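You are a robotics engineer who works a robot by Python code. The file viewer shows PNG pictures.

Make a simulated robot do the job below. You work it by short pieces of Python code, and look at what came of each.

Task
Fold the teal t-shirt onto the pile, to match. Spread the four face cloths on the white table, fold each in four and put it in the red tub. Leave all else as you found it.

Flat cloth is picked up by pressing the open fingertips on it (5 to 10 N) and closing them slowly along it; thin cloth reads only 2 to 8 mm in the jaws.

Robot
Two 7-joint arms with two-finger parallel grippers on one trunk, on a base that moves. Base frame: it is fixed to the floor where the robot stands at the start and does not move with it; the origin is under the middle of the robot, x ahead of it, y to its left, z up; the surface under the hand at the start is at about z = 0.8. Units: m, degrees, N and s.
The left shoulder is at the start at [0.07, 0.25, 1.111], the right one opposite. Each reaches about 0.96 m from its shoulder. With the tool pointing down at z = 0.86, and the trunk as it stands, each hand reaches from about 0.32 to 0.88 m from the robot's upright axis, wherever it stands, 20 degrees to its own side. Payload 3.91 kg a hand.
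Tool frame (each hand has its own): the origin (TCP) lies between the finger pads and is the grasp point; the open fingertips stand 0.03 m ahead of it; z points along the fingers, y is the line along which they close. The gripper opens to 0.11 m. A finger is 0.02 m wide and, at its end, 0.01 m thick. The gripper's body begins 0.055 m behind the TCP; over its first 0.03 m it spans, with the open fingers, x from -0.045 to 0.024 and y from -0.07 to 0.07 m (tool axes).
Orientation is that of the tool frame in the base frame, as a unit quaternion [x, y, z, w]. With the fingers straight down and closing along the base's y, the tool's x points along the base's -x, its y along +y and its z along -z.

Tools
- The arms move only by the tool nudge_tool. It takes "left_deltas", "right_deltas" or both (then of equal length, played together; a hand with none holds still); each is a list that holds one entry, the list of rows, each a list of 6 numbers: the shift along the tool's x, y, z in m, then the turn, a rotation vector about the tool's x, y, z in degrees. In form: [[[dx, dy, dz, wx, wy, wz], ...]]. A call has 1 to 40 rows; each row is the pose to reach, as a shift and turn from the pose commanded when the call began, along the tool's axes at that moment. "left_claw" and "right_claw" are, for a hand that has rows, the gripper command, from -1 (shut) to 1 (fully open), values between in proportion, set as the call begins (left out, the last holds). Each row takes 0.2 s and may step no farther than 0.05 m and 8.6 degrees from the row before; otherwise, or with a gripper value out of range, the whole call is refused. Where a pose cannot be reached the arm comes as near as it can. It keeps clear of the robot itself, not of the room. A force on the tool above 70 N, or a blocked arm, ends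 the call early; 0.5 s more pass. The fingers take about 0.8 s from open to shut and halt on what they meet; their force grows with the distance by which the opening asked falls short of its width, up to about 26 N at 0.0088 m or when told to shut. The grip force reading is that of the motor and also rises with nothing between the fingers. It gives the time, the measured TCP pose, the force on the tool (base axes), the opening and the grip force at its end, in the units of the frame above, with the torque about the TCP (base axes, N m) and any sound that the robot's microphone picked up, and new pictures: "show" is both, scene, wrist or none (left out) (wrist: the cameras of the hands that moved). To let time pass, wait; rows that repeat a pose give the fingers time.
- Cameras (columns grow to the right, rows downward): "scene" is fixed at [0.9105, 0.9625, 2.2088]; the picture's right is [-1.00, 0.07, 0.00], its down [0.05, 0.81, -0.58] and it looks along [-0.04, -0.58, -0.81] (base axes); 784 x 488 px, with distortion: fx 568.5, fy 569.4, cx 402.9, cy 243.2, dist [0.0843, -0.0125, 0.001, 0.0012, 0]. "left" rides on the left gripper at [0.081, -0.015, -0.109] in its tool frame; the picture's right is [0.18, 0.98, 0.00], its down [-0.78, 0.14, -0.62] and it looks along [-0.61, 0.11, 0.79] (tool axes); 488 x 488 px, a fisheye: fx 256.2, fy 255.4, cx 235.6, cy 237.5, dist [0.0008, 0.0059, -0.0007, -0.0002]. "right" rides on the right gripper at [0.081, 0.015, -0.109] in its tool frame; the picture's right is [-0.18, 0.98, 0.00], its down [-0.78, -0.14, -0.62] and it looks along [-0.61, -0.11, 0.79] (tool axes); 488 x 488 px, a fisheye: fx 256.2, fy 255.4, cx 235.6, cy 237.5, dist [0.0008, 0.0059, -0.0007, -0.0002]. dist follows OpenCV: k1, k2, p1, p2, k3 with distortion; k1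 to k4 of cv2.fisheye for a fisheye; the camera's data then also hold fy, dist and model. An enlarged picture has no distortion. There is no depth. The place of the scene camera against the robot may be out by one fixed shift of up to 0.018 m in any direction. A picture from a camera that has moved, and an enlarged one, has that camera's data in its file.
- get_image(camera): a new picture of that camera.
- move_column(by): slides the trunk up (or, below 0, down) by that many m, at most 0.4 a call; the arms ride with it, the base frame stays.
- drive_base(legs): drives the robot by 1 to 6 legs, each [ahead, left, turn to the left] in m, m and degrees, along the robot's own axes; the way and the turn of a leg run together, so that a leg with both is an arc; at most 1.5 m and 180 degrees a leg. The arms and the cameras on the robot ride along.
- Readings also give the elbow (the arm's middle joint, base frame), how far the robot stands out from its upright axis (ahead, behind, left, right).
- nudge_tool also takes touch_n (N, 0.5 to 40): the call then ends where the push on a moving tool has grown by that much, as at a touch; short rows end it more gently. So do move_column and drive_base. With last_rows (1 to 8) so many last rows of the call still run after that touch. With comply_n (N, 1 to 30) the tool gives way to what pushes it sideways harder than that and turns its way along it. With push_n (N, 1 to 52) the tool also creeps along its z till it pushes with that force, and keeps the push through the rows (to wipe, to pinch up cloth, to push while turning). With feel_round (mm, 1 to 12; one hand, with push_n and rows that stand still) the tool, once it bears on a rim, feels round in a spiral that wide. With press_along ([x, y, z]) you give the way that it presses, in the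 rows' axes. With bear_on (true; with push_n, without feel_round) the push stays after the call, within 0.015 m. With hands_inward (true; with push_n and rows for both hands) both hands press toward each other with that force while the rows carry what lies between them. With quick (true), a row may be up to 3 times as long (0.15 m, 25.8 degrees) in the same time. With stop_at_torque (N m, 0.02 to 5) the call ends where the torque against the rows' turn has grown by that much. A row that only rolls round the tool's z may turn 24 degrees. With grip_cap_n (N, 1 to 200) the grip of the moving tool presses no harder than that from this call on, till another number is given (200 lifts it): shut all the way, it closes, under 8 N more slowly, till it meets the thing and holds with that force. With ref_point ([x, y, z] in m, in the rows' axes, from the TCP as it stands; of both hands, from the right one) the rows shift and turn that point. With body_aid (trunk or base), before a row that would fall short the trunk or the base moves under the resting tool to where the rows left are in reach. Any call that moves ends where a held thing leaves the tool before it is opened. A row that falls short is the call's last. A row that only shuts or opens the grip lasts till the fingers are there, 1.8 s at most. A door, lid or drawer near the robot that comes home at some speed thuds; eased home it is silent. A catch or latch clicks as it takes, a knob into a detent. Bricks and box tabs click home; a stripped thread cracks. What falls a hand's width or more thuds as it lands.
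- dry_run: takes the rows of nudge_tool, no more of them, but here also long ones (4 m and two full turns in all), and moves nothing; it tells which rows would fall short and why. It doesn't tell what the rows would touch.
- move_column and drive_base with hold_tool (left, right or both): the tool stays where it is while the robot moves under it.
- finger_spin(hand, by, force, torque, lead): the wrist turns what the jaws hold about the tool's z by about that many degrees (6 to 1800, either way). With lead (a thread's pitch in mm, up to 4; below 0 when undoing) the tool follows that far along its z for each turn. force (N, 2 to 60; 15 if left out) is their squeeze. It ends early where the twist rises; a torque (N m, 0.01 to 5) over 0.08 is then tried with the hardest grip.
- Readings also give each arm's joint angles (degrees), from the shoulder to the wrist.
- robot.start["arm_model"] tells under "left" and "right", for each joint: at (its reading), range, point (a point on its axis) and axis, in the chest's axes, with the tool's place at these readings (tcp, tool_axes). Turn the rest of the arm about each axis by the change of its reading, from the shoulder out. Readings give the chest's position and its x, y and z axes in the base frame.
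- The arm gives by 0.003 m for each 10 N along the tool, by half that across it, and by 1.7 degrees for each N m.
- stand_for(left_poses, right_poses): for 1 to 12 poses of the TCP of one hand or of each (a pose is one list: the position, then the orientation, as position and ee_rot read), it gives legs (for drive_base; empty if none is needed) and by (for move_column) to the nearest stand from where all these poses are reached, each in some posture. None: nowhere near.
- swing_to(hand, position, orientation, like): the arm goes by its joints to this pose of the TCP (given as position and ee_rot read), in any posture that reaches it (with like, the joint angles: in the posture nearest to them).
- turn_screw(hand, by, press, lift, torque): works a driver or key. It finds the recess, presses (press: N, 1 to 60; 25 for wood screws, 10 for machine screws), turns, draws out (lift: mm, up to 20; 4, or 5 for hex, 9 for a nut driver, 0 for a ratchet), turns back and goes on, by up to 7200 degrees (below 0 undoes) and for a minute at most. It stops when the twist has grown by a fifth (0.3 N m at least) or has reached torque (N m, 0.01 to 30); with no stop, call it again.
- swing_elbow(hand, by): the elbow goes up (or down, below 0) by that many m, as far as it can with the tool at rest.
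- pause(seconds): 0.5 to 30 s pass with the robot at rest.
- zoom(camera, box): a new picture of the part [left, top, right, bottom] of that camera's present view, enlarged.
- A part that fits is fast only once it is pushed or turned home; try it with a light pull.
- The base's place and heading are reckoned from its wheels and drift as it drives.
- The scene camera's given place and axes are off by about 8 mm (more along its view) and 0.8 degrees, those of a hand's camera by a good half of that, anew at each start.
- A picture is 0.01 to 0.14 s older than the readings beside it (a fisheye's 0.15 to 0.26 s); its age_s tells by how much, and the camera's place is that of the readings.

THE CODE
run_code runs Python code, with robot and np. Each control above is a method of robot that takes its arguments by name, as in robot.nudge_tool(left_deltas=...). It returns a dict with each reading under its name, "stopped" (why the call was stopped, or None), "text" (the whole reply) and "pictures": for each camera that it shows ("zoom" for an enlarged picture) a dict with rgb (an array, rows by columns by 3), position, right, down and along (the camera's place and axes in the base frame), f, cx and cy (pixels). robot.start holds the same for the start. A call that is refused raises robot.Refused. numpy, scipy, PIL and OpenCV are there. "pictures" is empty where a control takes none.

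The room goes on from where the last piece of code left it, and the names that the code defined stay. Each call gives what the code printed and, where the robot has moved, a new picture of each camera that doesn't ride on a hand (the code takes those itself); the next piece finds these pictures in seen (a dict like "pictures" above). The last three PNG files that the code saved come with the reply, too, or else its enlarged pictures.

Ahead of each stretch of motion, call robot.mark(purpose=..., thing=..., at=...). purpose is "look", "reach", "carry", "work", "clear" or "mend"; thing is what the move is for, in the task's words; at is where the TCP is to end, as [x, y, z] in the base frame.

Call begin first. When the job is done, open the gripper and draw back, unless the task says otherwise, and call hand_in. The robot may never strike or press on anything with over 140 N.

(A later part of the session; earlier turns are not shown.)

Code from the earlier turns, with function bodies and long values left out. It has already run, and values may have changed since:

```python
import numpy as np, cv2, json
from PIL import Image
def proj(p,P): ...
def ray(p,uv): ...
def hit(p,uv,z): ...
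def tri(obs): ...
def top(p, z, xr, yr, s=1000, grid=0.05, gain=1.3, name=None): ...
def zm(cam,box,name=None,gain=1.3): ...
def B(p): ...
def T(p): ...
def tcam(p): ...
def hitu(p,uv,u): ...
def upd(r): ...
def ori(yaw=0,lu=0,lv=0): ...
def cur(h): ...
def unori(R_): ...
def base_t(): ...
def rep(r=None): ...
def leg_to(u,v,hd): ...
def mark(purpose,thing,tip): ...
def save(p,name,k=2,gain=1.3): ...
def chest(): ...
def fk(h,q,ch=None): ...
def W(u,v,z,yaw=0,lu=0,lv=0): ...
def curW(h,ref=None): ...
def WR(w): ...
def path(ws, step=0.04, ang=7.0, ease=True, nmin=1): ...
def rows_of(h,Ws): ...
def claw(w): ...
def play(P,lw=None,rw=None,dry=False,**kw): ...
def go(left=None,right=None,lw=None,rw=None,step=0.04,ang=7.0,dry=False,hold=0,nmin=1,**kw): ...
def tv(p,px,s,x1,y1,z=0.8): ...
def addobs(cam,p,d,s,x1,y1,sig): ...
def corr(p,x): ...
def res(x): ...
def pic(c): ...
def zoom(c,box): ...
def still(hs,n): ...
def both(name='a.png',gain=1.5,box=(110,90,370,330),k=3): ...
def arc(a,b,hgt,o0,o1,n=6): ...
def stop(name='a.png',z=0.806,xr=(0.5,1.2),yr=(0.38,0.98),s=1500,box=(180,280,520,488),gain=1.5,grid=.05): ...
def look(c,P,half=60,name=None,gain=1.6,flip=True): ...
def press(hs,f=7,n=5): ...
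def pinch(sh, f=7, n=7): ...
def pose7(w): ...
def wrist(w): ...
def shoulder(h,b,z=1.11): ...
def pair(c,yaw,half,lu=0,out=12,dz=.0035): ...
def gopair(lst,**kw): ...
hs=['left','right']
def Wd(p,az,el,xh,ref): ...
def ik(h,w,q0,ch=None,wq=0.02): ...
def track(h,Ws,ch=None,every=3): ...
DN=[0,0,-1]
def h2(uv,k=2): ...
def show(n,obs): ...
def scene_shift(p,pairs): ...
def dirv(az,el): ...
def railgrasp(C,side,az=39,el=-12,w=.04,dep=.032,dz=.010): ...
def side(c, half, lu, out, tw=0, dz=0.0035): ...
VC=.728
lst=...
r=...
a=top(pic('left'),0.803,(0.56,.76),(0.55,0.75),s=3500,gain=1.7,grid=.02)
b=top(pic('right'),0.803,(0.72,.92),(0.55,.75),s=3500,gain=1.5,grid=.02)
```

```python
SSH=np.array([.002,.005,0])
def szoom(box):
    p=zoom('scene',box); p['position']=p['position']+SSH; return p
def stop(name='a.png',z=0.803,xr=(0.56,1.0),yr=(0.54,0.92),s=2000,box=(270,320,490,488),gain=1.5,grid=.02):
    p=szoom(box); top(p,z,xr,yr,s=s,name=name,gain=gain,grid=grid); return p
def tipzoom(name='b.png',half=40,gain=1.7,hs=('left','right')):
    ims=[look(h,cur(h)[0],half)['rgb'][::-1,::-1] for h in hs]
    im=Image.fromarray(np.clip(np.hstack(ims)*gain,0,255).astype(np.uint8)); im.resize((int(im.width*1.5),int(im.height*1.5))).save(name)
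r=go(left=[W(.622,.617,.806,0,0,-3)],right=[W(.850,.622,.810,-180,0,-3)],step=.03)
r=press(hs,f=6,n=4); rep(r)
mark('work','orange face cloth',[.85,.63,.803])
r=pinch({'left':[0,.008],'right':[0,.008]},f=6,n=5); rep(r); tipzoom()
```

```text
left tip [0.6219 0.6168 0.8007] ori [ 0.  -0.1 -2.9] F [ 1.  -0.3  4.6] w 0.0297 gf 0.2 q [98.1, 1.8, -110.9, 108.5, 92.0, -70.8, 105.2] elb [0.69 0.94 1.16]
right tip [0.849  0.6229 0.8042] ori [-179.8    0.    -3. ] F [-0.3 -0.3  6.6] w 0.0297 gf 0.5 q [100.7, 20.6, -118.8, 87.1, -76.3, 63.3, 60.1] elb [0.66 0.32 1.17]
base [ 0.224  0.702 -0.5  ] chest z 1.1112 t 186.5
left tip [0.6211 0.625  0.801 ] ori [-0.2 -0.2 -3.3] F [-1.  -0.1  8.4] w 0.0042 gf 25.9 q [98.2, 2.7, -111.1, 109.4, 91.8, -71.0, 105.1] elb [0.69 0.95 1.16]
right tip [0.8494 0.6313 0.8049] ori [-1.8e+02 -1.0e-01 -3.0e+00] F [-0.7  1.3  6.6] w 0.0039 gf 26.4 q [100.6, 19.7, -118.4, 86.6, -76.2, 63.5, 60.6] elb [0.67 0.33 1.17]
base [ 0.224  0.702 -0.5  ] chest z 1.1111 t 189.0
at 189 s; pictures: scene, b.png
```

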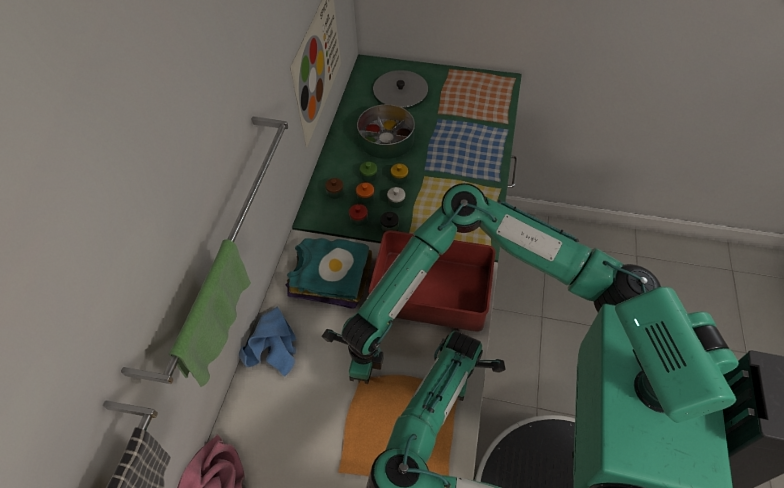

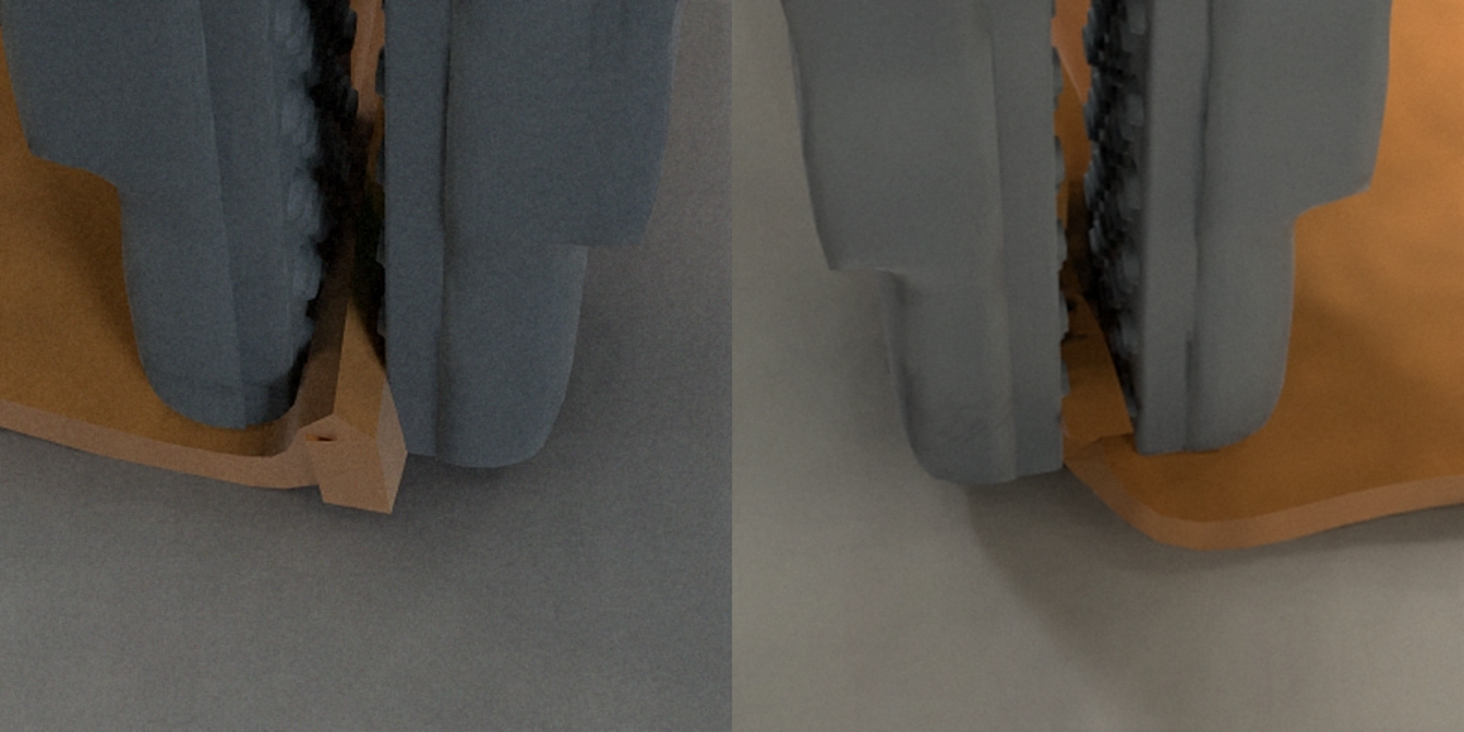

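```python
def flip(h,end,o1,zt,hgt=None):
    # arc of a fold: from the present tip to end (u,v), o1 = final (yaw,lu,lv), zt = tip height at the end
    w0=curW(h,o1[0]); a=w0[:2]; b=np.array(end,float); rad=np.linalg.norm(b-a)/2 if hgt is None else hgt; out=[]
    for s,k,t in((.13,.62,.15),(.5,1.0,.45),(.77,.87,.7),(.945,.5,.9),(1,0,1)):
        out.append(np.r_[a+(b-a)*s,max(w0[2]+k*rad,zt),w0[3:]+(np.array(o1)-w0[3:])*t])
    return out
lwp=flip('left',[.623,.831],[0,0,25],.815); rwp=flip('right',[.844,.837],[-180,-3,25],.819)
r=go(left=lwp,right=rwp,dry=True)
if 'short' not in r['text']:
    mark('work','orange face cloth',[.844,.837,.819])
    r=go(left=lwp,right=rwp,step=.025); rep(r); both('a.png',box=(30,30,450,330),k=1.9)
    a=top(pic('left'),0.804,(0.56,.76),(0.70,0.9),s=3500,gain=1.7,grid=.02);b=top(pic('right'),0.804,(0.72,.92),(0.70,.9),s=3500,gain=1.5,grid=.02)
    Image.fromarray(np.hstack([a,b])).save('b.png')
```

```text
10 rows: every row is in reach
left tip [0.6236 0.8305 0.8117] ori [ 0.3 -0.1 25.3] F [-0.1 -0.1  0.6] w 0.0042 gf 25.8 q [92.4, 55.6, -111.6, 133.4, 82.5, -50.2, 77.4] elb [0.54 1.27 1.11]
right tip [0.8447 0.837  0.8153] ori [179.9  -2.5  24.8] F [-0.2  0.9  0.9] w 0.0036 gf 26.0 q [93.1, -22.9, -117.4, 44.5, -80.4, 93.6, 64.3] elb [0.65 0.62 1.12]
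base [ 0.224  0.702 -0.5  ] chest z 1.1107 t 192.9
at 193 s; pictures: scene, a.png, b.png
```

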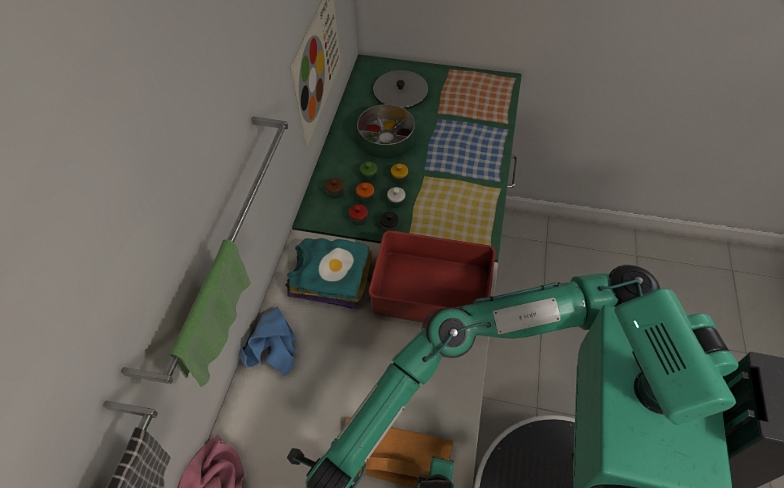

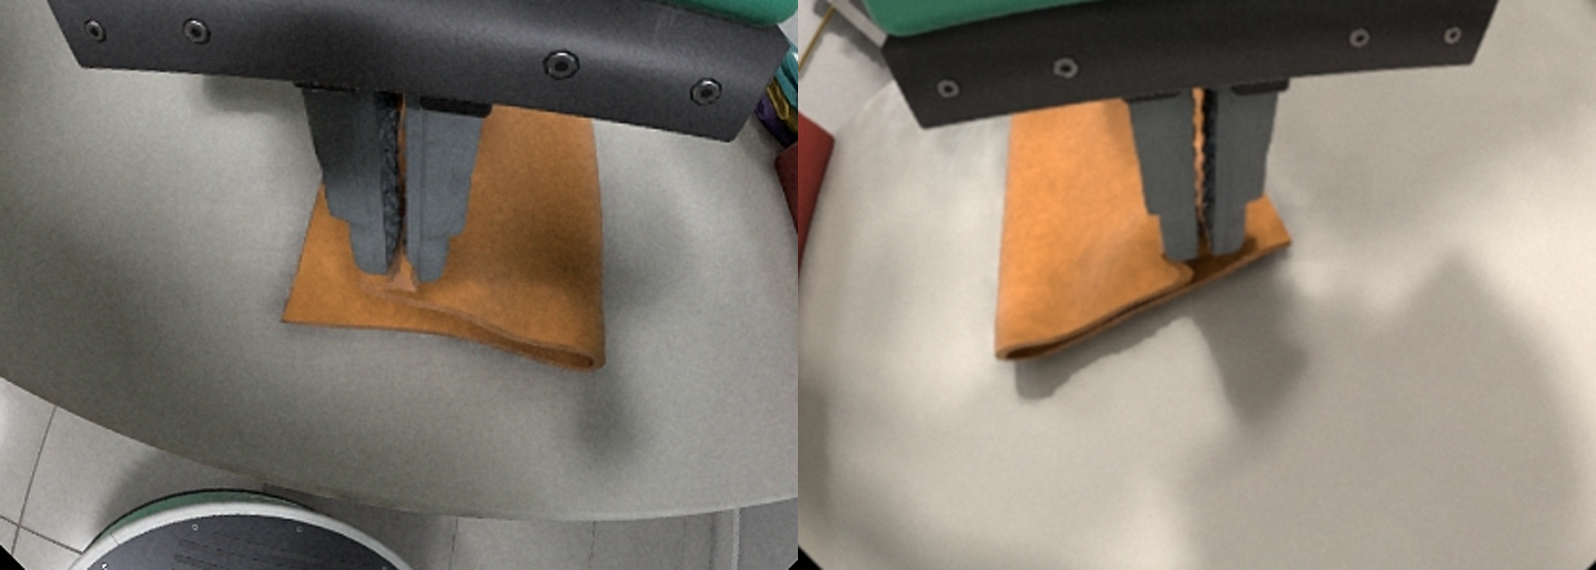

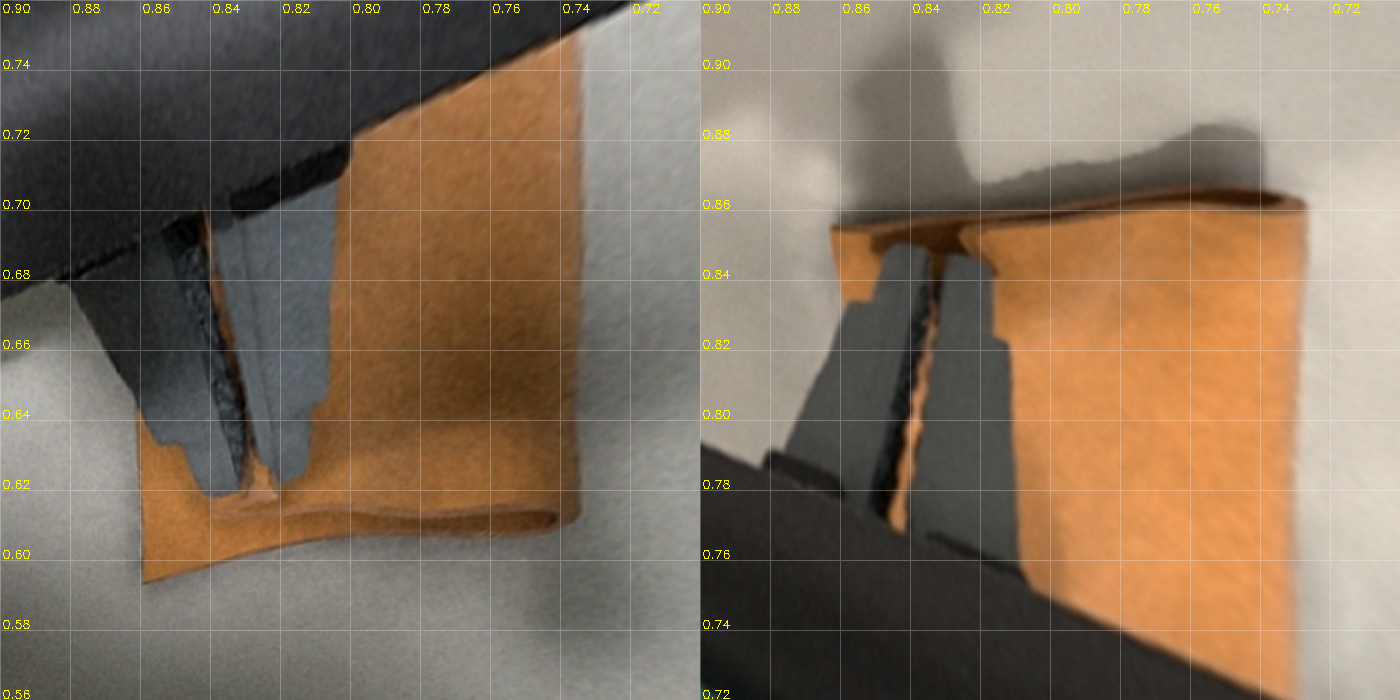

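```python
mark('clear','orange face cloth',[.84,.87,.85])
r=go(left=[W(.620,.832,.812,0,0,16)],right=[W(.842,.838,.816,-180,-3,16)],lw=.016,rw=.016,nmin=3)
r=go(left=[W(.620,.852,.810,0,0,6),W(.620,.875,.811,0,0,4),W(.62,.89,.85,-10,0,6)],right=[W(.842,.857,.8135,-180,-3,6),W(.842,.878,.8145,-180,-4,2),W(.835,.86,.86,-172,-4,-2)],step=.018)
mark('reach','orange face cloth',[.615,.75,.805])
r=go(left=[W(.615,.885,.875,-50,0,16),W(.612,.853,.855,-90,-5,20)],right=[W(.76,.74,.885,-135,-4,-14),W(.62,.74,.858,-90,-5,-20)],lw=.032,rw=.032); rep(r)
a=top(pic('left'),0.806,(0.56,.9),(0.70,0.9),s=2800,gain=1.7,grid=.02);b=top(pic('right'),0.806,(0.56,.9),(0.70,.9),s=2800,gain=1.5,grid=.02)
c=top(szoom((300,380,480,488)),0.806,(0.56,.9),(0.70,.9),s=2800,gain=1.5,grid=.02)
Image.fromarray(np.hstack([a,b,c])).save('b.png')
```

```text
left tip [0.6122 0.8522 0.8544] ori [-89.7  -5.3  20. ] F [-0.2 -0.4  0.4] w 0.0322 gf 0.0 q [99.5, 58.5, -111.0, 140.1, 80.3, -57.5, -6.7] elb [0.52 1.28 1.14]
right tip [0.6192 0.7399 0.8568] ori [-89.9  -5.2 -20.2] F [ 0.3 -0.   0. ] w 0.0316 gf 0.0 q [98.4, 22.8, -106.4, 127.6, -103.4, 56.9, 18.1] elb [0.66 0.31 1.16]
base [ 0.224  0.702 -0.5  ] chest z 1.111 t 199.3
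at 199 s; pictures: scene, b.png
```

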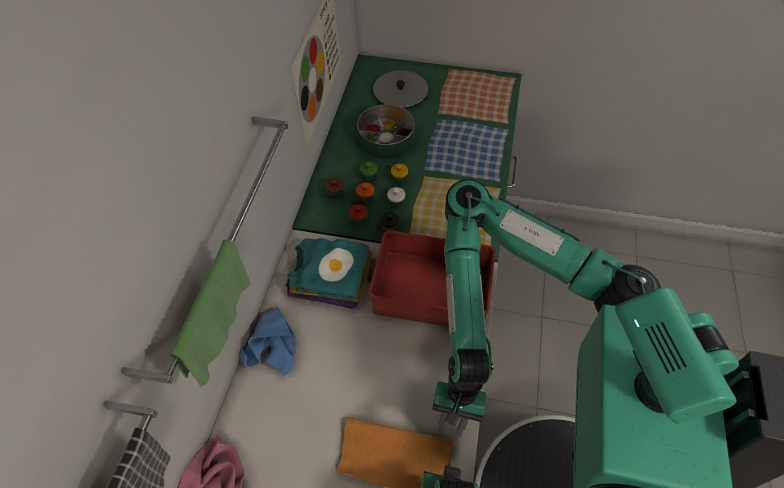

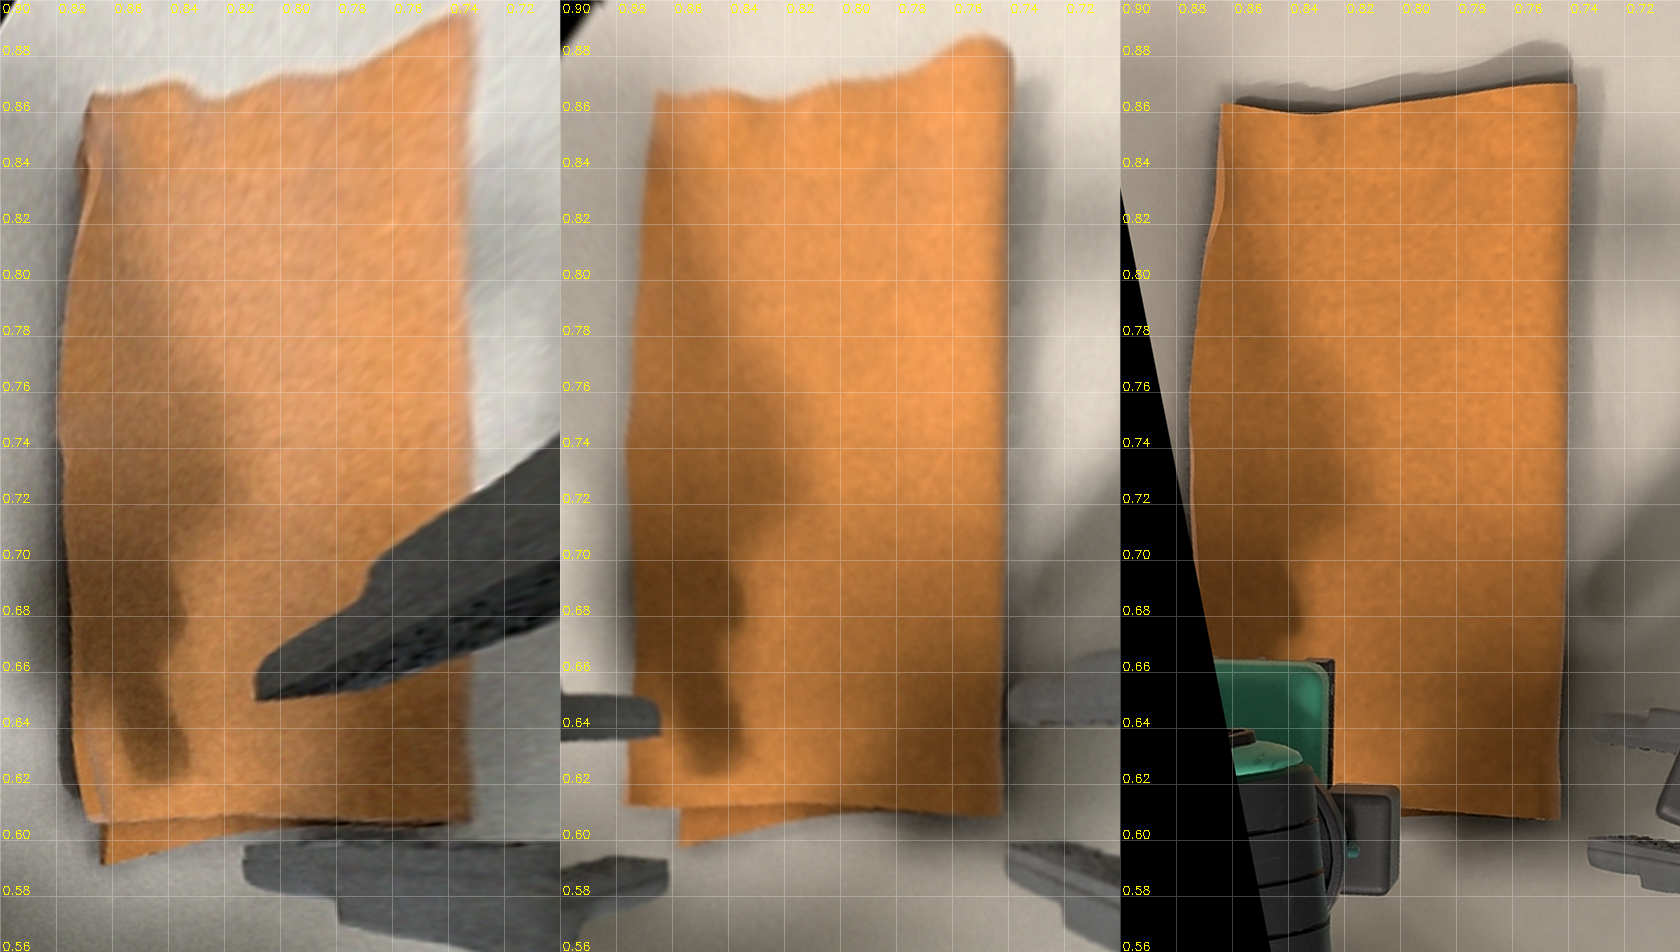

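```python
r=go(left=[W(.617,.846,.811,-90,-5,20)],right=[W(.619,.757,.814,-90,-5,-20)],step=.03)
r=press(hs,f=6,n=4); rep(r)
mark('work','orange face cloth',[.625,.757,.805])
r=pinch({'left':[.008,0],'right':[.008,0]},f=6,n=5); rep(r); tipzoom()
p=stop('a.png',z=.806,xr=(0.56,.9),yr=(0.7,0.9),s=2800,box=(300,380,480,488))
```

```text
left tip [0.6173 0.8439 0.8056] ori [-90.1  -5.   20. ] F [-0.4  1.2  5. ] w 0.0319 gf 0.0 q [92.8, 55.5, -113.2, 137.1, 71.9, -54.4, -5.0] elb [0.54 1.27 1.12]
right tip [0.6202 0.7605 0.8062] ori [-89.9  -5.2 -20.3] F [ 0.3 -1.2  4.7] w 0.0316 gf 0.1 q [92.5, 18.9, -109.2, 123.9, -111.1, 55.8, 20.8] elb [0.67 0.34 1.12]
base [ 0.224  0.702 -0.5  ] chest z 1.111 t 202.5
left tip [0.6258 0.8435 0.8066] ori [-90.4  -5.2  19.9] F [ 0.6 -0.9  6. ] w 0.0098 gf 23.1 q [93.0, 55.1, -112.8, 135.8, 73.0, -54.4, -6.4] elb [0.54 1.27 1.12]
right tip [0.629  0.7606 0.8069] ori [-90.1  -5.2 -19.9] F [1.1 1.6 6.9] w 0.0101 gf 25.2 q [92.7, 19.0, -109.0, 122.5, -109.6, 55.7, 18.9] elb [0.67 0.34 1.12]
base [ 0.224  0.702 -0.5  ] chest z 1.111 t 204.9
at 205 s; pictures: scene, b.png, a.png
```

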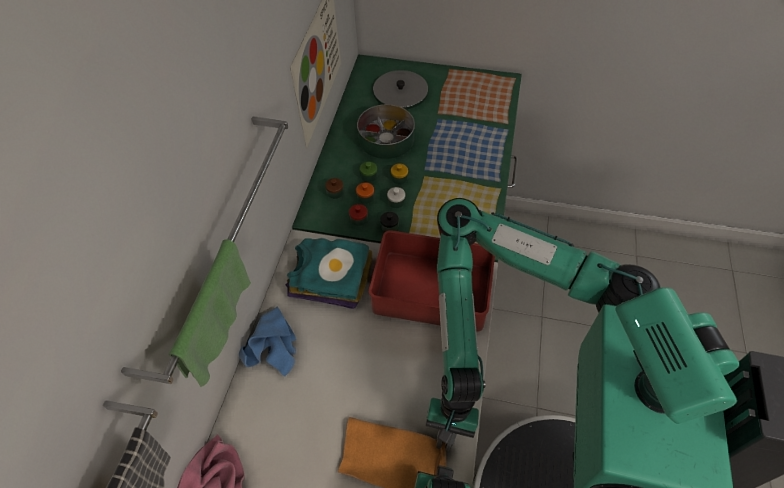

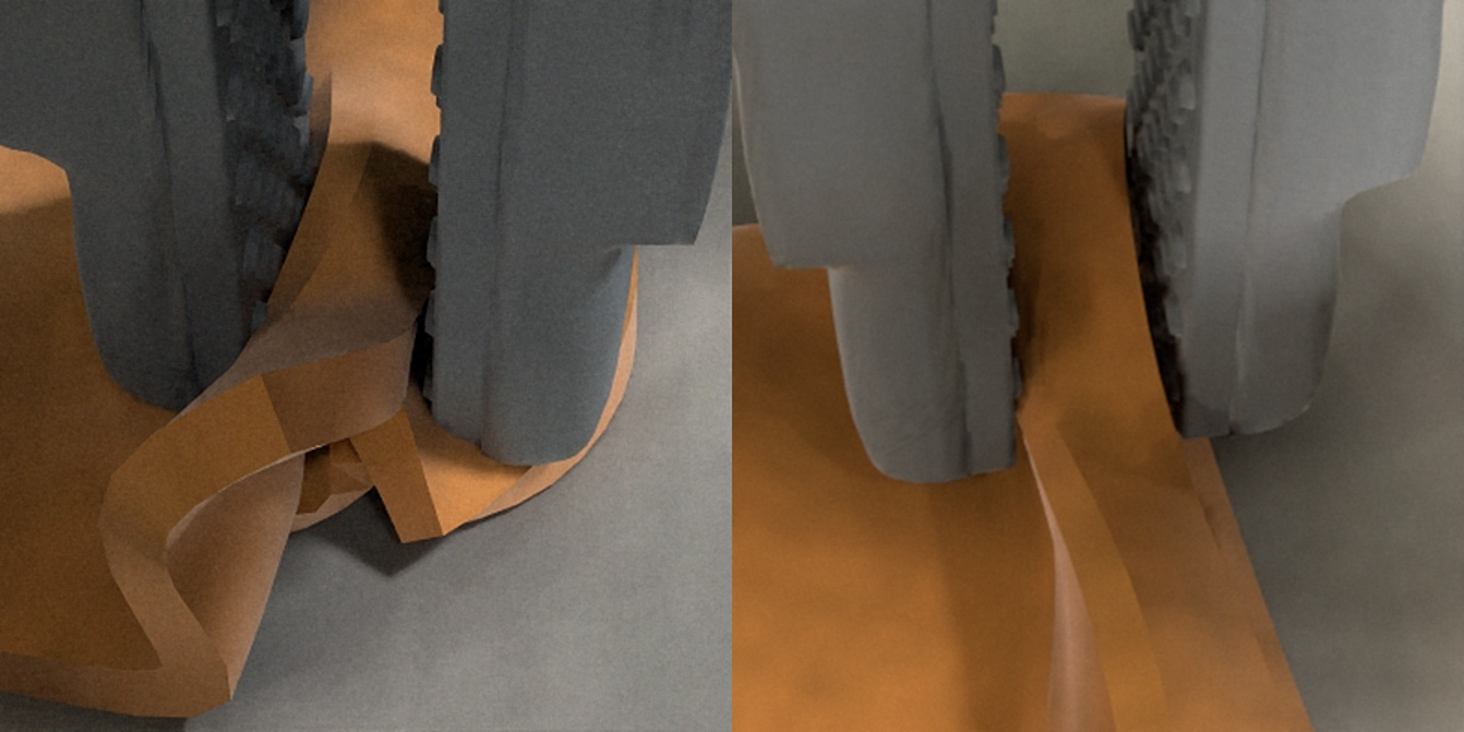

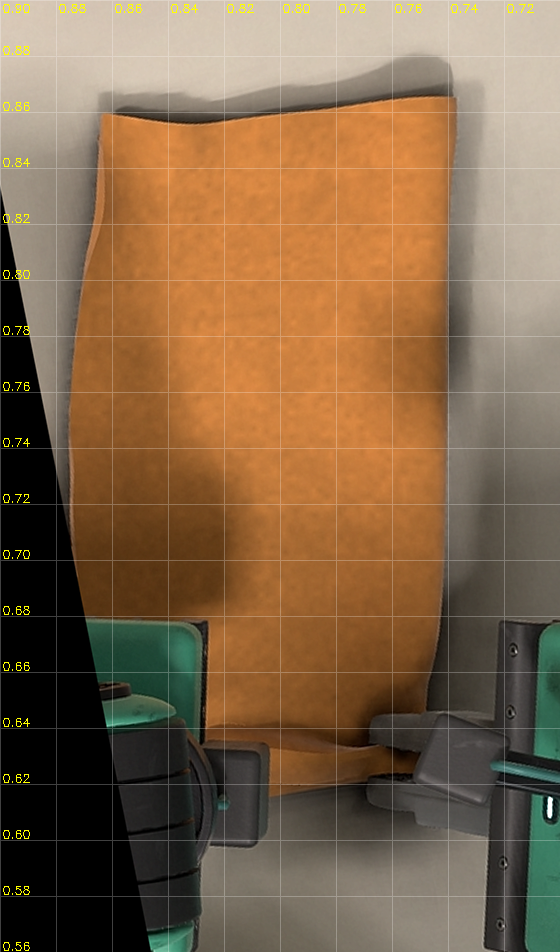

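```python
lwp=flip('left',[.824,.840],[-90,22,20],.824); rwp=flip('right',[.829,.757],[-90,22,-20],.826)
r=go(left=lwp,right=rwp,dry=True)
if 'short' not in r['text']:
    mark('work','orange face cloth',[.829,.757,.826])
    r=go(left=lwp,right=rwp,step=.025); rep(r); both('a.png',box=(30,30,450,330),k=1.9)
    a=top(pic('left'),0.806,(0.7,.9),(0.70,0.9),s=2800,gain=1.7,grid=.02);b=top(pic('right'),0.806,(0.7,.9),(0.70,.9),s=2800,gain=1.5,grid=.02)
    c=top(szoom((300,380,480,488)),0.808,(0.7,.9),(0.70,.9),s=2800,gain=1.5,grid=.02)
    Image.fromarray(np.hstack([a,b,c])).save('b.png')
```

```text
9 rows: every row is in reach
left tip [0.8237 0.8405 0.8202] ori [-89.9  22.2  20.3] F [ 1.4 -1.8  0.8] w 0.0092 gf 20.9 q [89.5, 34.2, -103.9, 79.7, 122.7, -78.6, -51.0] elb [0.64 1.16 1.1 ]
right tip [0.828  0.7569 0.8234] ori [-90.1  22.1 -20.1] F [0.2 1.2 0.3] w 0.0092 gf 22.8 q [84.6, 11.1, -95.8, 66.8, -62.1, 78.7, -39.6] elb [0.68 0.39 1.07]
base [ 0.224  0.702 -0.5  ] chest z 1.1106 t 208.1
at 208 s; pictures: scene, a.png, b.png
```

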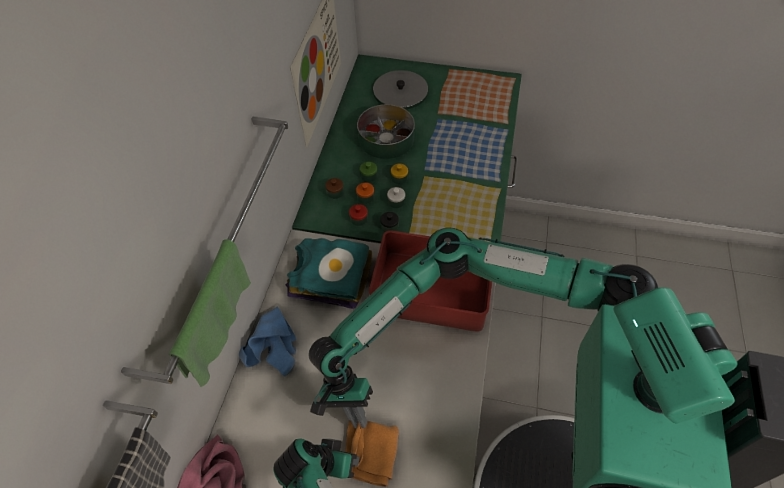

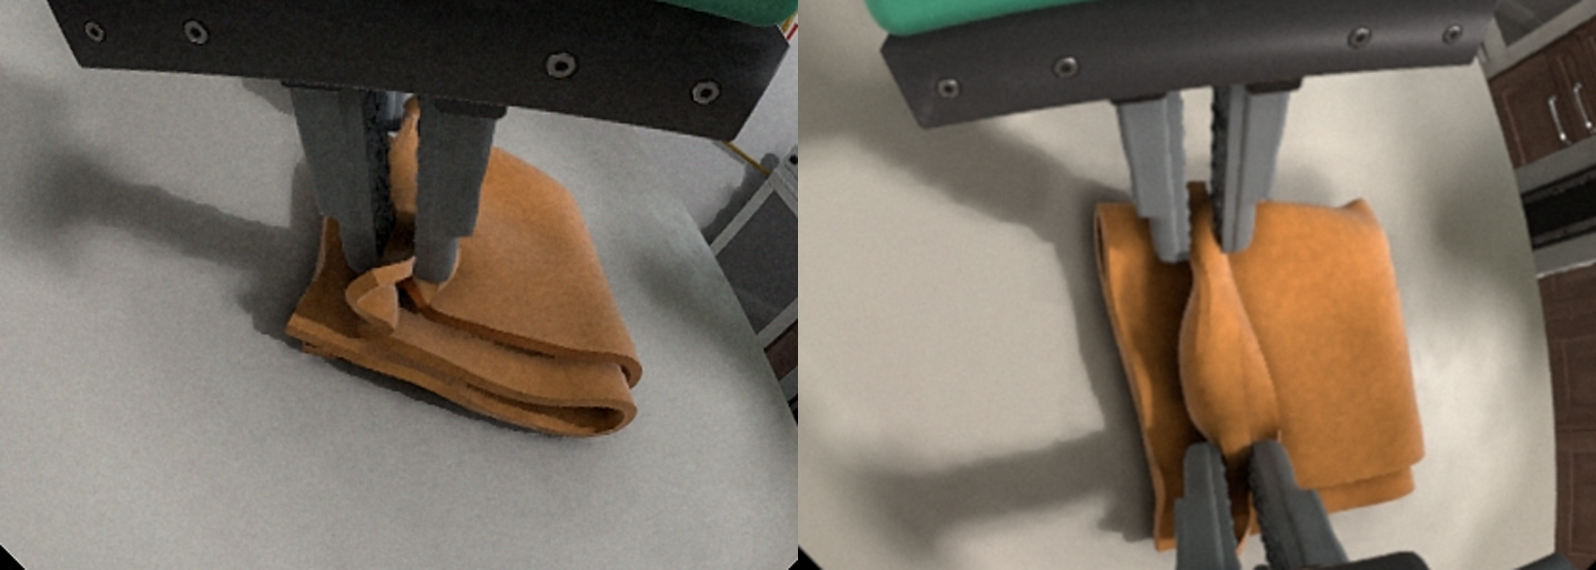

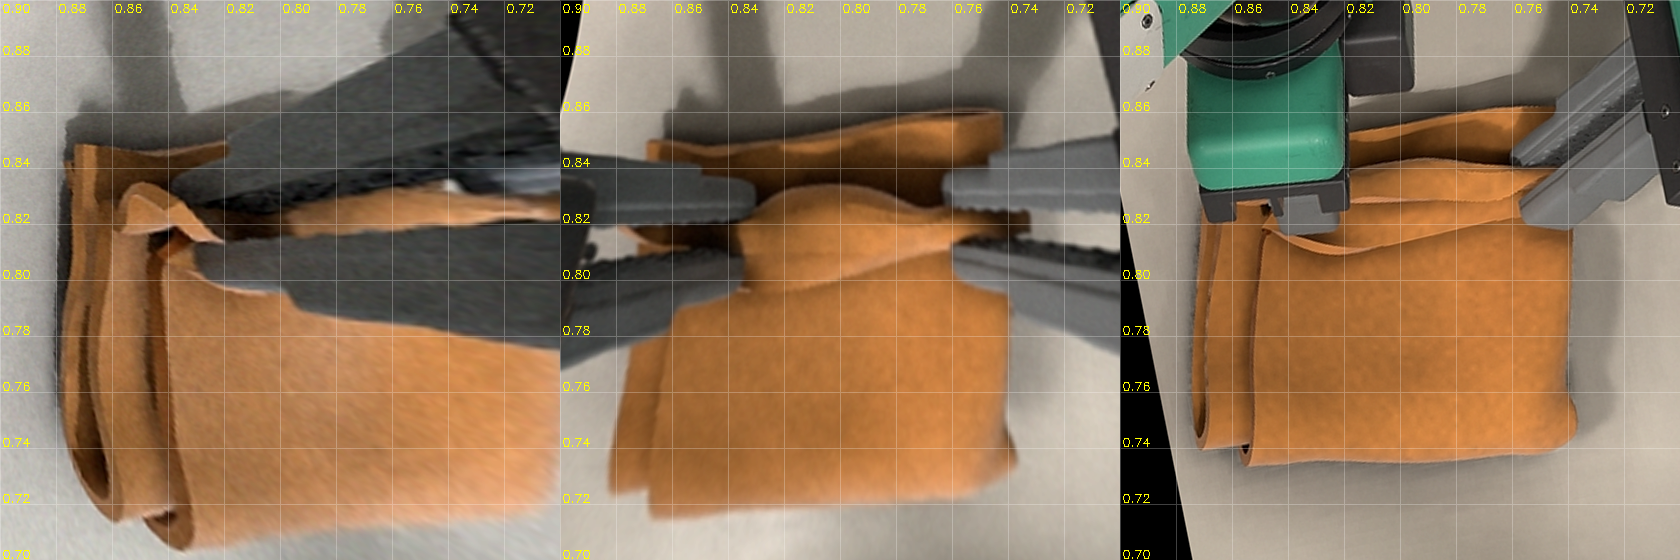

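```python
mark('clear','orange face cloth',[.84,.76,.87])
r=go(left=[W(.826,.840,.823,-90,16,20)],right=[W(.831,.757,.826,-90,16,-20)],lw=.024,rw=.024,nmin=3)
r=go(left=[W(.846,.842,.824,-90,8,20),W(.858,.86,.86,-85,2,20),W(.84,.99,.96,-60,-10,26)],right=[W(.851,.756,.827,-90,8,-20),W(.858,.755,.862,-90,4,-16),W(.797,.795,.868,-90,0,0)],step=.025)
rep(r); both('a.png',box=(30,30,450,330),k=1.9)
b=top(pic('right'),0.812,(0.7,.9),(0.70,.9),s=3200,gain=1.5,grid=.02)
c=top(szoom((300,380,480,488)),0.812,(0.7,.9),(0.70,.9),s=3200,gain=1.5,grid=.02)
Image.fromarray(np.hstack([b,c])).save('b.png')
```

```text
left tip [0.8398 0.9894 0.9599] ori [-60.  -10.2  26.3] F [-0.5 -0.2  0.8] w 0.0241 gf 0.0 q [104.2, 62.4, -101.7, 100.4, 111.8, -65.7, -25.5] elb [0.49 1.3  1.16]
right tip [0.7969 0.7951 0.8682] ori [-90.    0.1   0.1] F [-0.   0.1  0.4] w 0.0241 gf 0.1 q [99.8, 2.6, -105.8, 81.4, -77.8, 76.5, -14.4] elb [0.68 0.45 1.17]
base [ 0.224  0.702 -0.5  ] chest z 1.1101 t 211.8
at 212 s; pictures: scene, a.png, b.png
```

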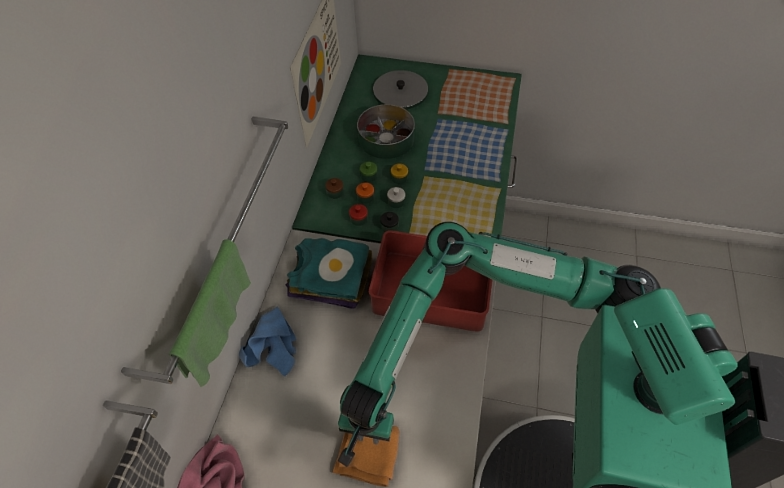

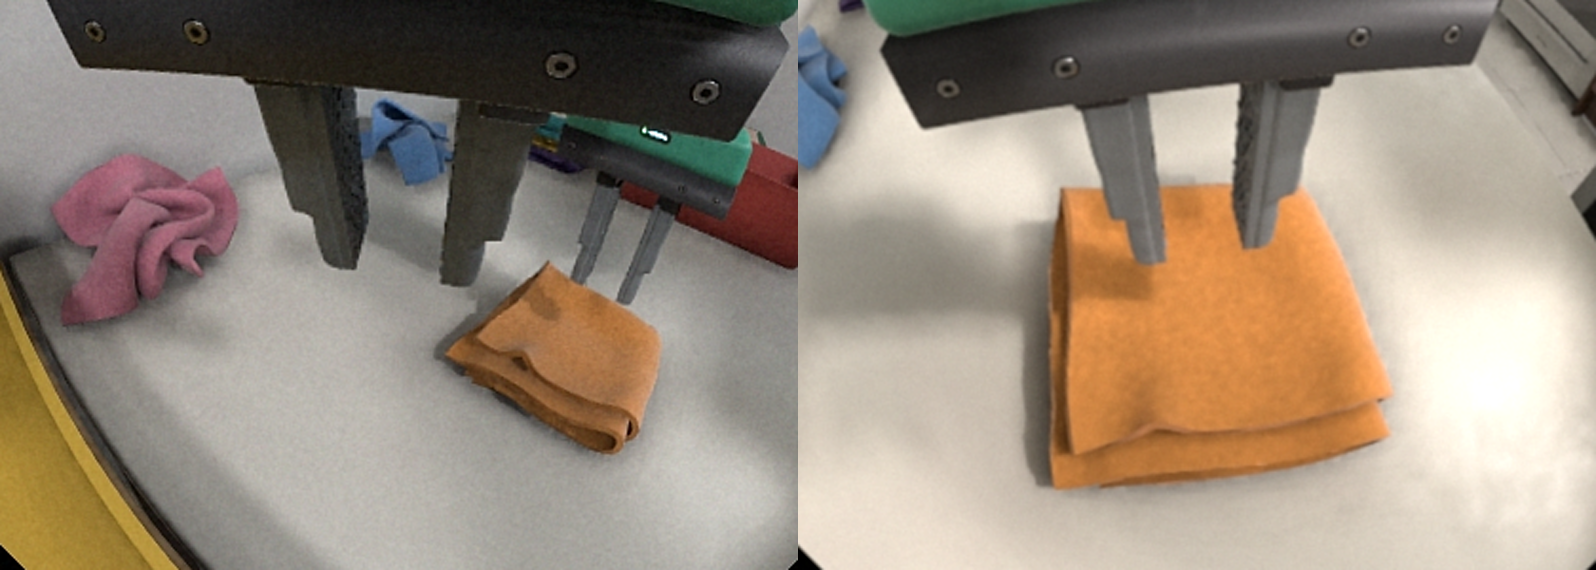

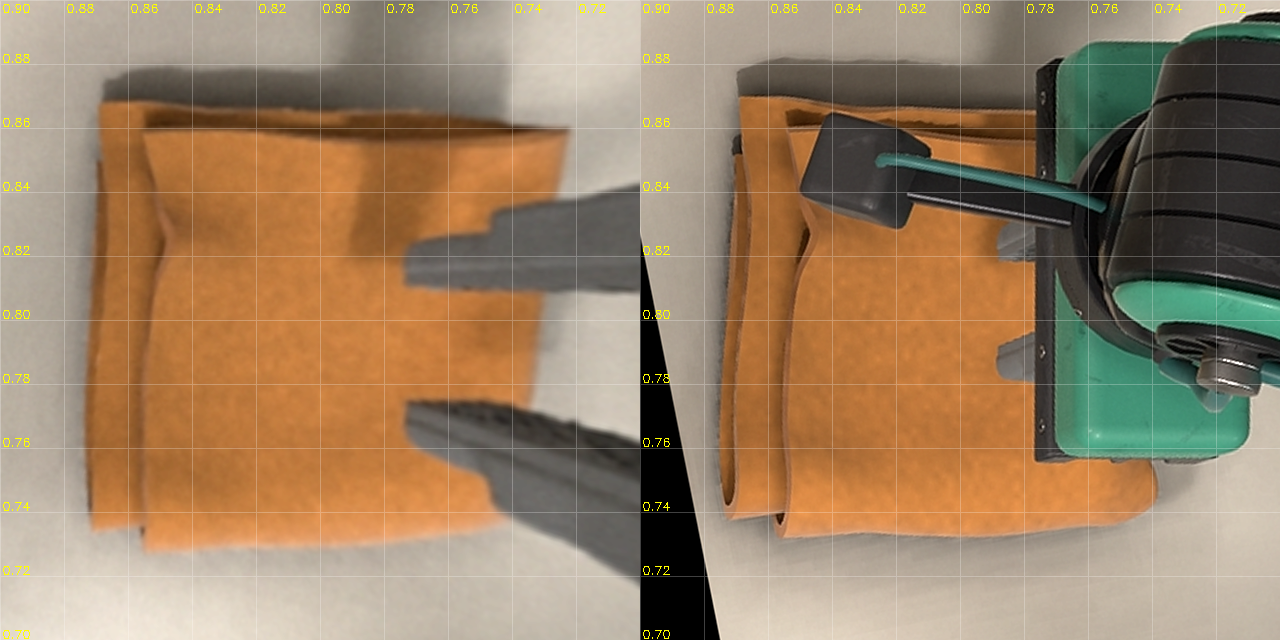

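```python
mark('reach','orange face cloth',[.805,.80,.812])
r=go(right=[W(.806,.802,.819,-90)],rw=.06,step=.02)
r=press(['right'],f=7,n=4); rep(r)
r=pinch({'right':[0,0]},f=7,n=8); rep(r)
mark('carry','orange face cloth',[.785,.35,.82])
r=go(right=[W(.806,.80,.865,-90)],step=.025); both('a.png',box=(30,30,450,330),k=1.9); look('left',cur('right')[0]-[0,0,.02],60,'b.png')
```

```text
left tip [0.8397 0.9895 0.9598] ori [-59.9 -10.3  26.2] F [-0.5 -0.1  0.8] w 0.0241 gf 0.1 q [104.2, 62.3, -101.7, 100.4, 111.8, -65.7, -25.5] elb [0.49 1.3  1.16]
right tip [0.8063 0.8022 0.8168] ori [-90.    0.1   0.3] F [-0.6  0.4  4.4] w 0.0599 gf 0.0 q [95.3, 0.5, -108.2, 77.5, -80.7, 73.6, -15.7] elb [0.69 0.46 1.14]
base [ 0.224  0.702 -0.5  ] chest z 1.1102 t 213.9
left tip [0.8396 0.9894 0.96  ] ori [-59.9 -10.3  26.2] F [-0.4 -0.2  0.7] w 0.0241 gf 0.0 q [104.2, 62.3, -101.7, 100.3, 111.8, -65.7, -25.5] elb [0.49 1.29 1.16]
right tip [0.8062 0.8022 0.8152] ori [-90.2  -0.1  -0.2] F [-0.9  0.2  7.7] w 0.0157 gf 25.6 q [95.1, 0.7, -108.2, 77.8, -81.2, 73.1, -15.2] elb [0.69 0.46 1.14]
base [ 0.224  0.702 -0.5  ] chest z 1.1101 t 219.2
at 221 s; pictures: scene, a.png, b.png
```

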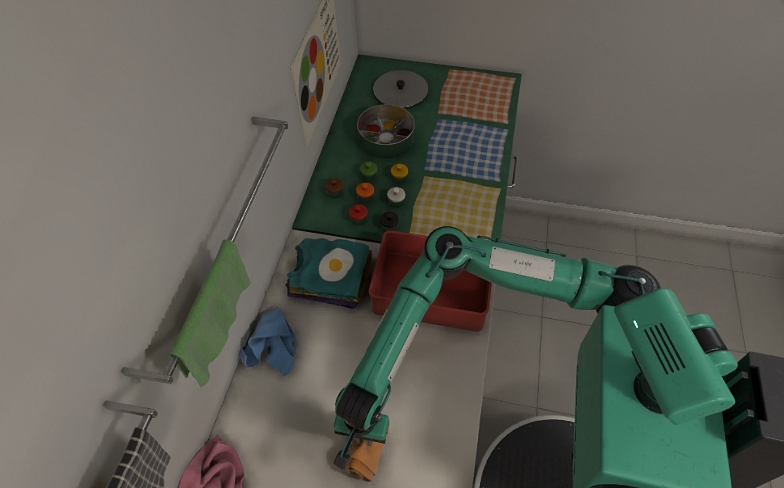

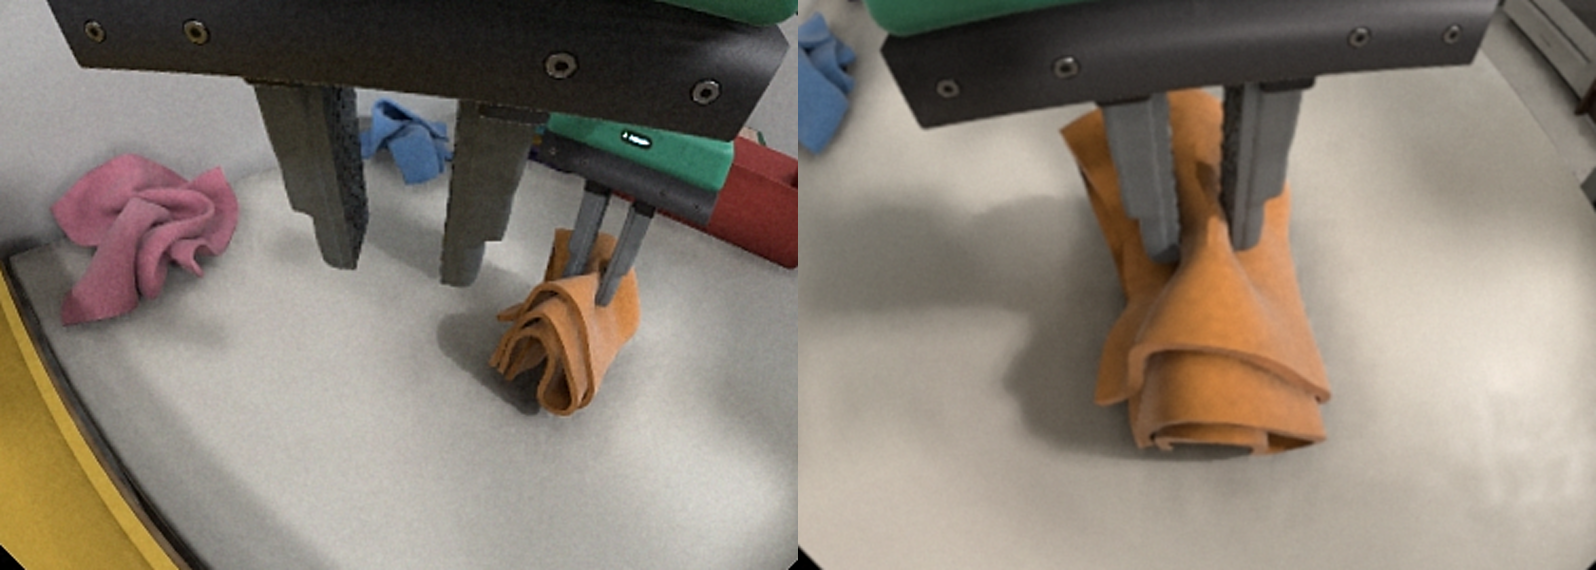

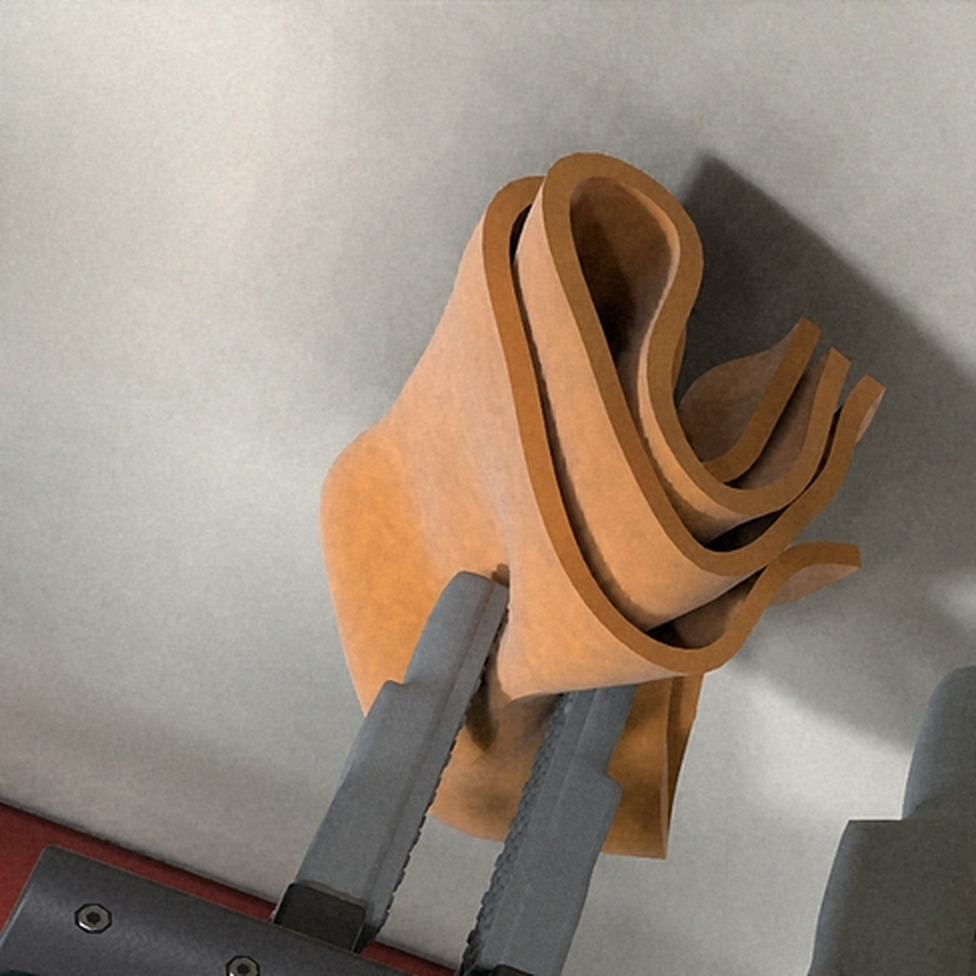

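```python
rwp=[W(.80,.70,.965,-90),W(.787,.47,.985,-90),W(.785,.352,.95,-90)]
lwp=[W(.87,.985,1.01,-55,-25,33),Wd([.94,.96,1.09],-42,-25,DN,-45),Wd([.98,.94,1.12],-42,-18,DN,-45)]
r=go(left=lwp,right=rwp+[],dry=True)
r=go(left=lwp,right=rwp,step=.04); rep(r)
Rt=pic('right'); save(Rt,'a.png',2,1.5)
a=top(Rt,0.905,(0.52,.92),(0.2,.5),s=2000,gain=1.5,grid=.02);b=top(Rt,0.805,(0.52,.92),(0.2,.5),s=2000,gain=1.8,grid=.02)
Image.fromarray(np.hstack([a,b])).save('b.png')
```

```text
14 rows: every row is in reach
left tip [0.9786 0.9394 1.1205] ori [-42.  -53.4  48.1] F [-1.4 -0.2  1.5] w 0.0241 gf 0.1 q [101.1, 59.3, -93.4, 95.6, 108.0, -24.2, -12.5] elb [0.51 1.28 1.15]
right tip [0.7831 0.3527 0.9506] ori [-90.1  -0.    0.2] F [-0.3  0.1 -0.2] w 0.0154 gf 24.7 q [109.4, 59.4, -106.0, 104.4, -80.7, 88.4, -46.9] elb [0.49 0.12 1.18]
base [ 0.224  0.702 -0.5  ] chest z 1.1118 t 224.7
at 225 s; pictures: scene, a.png, b.png
```

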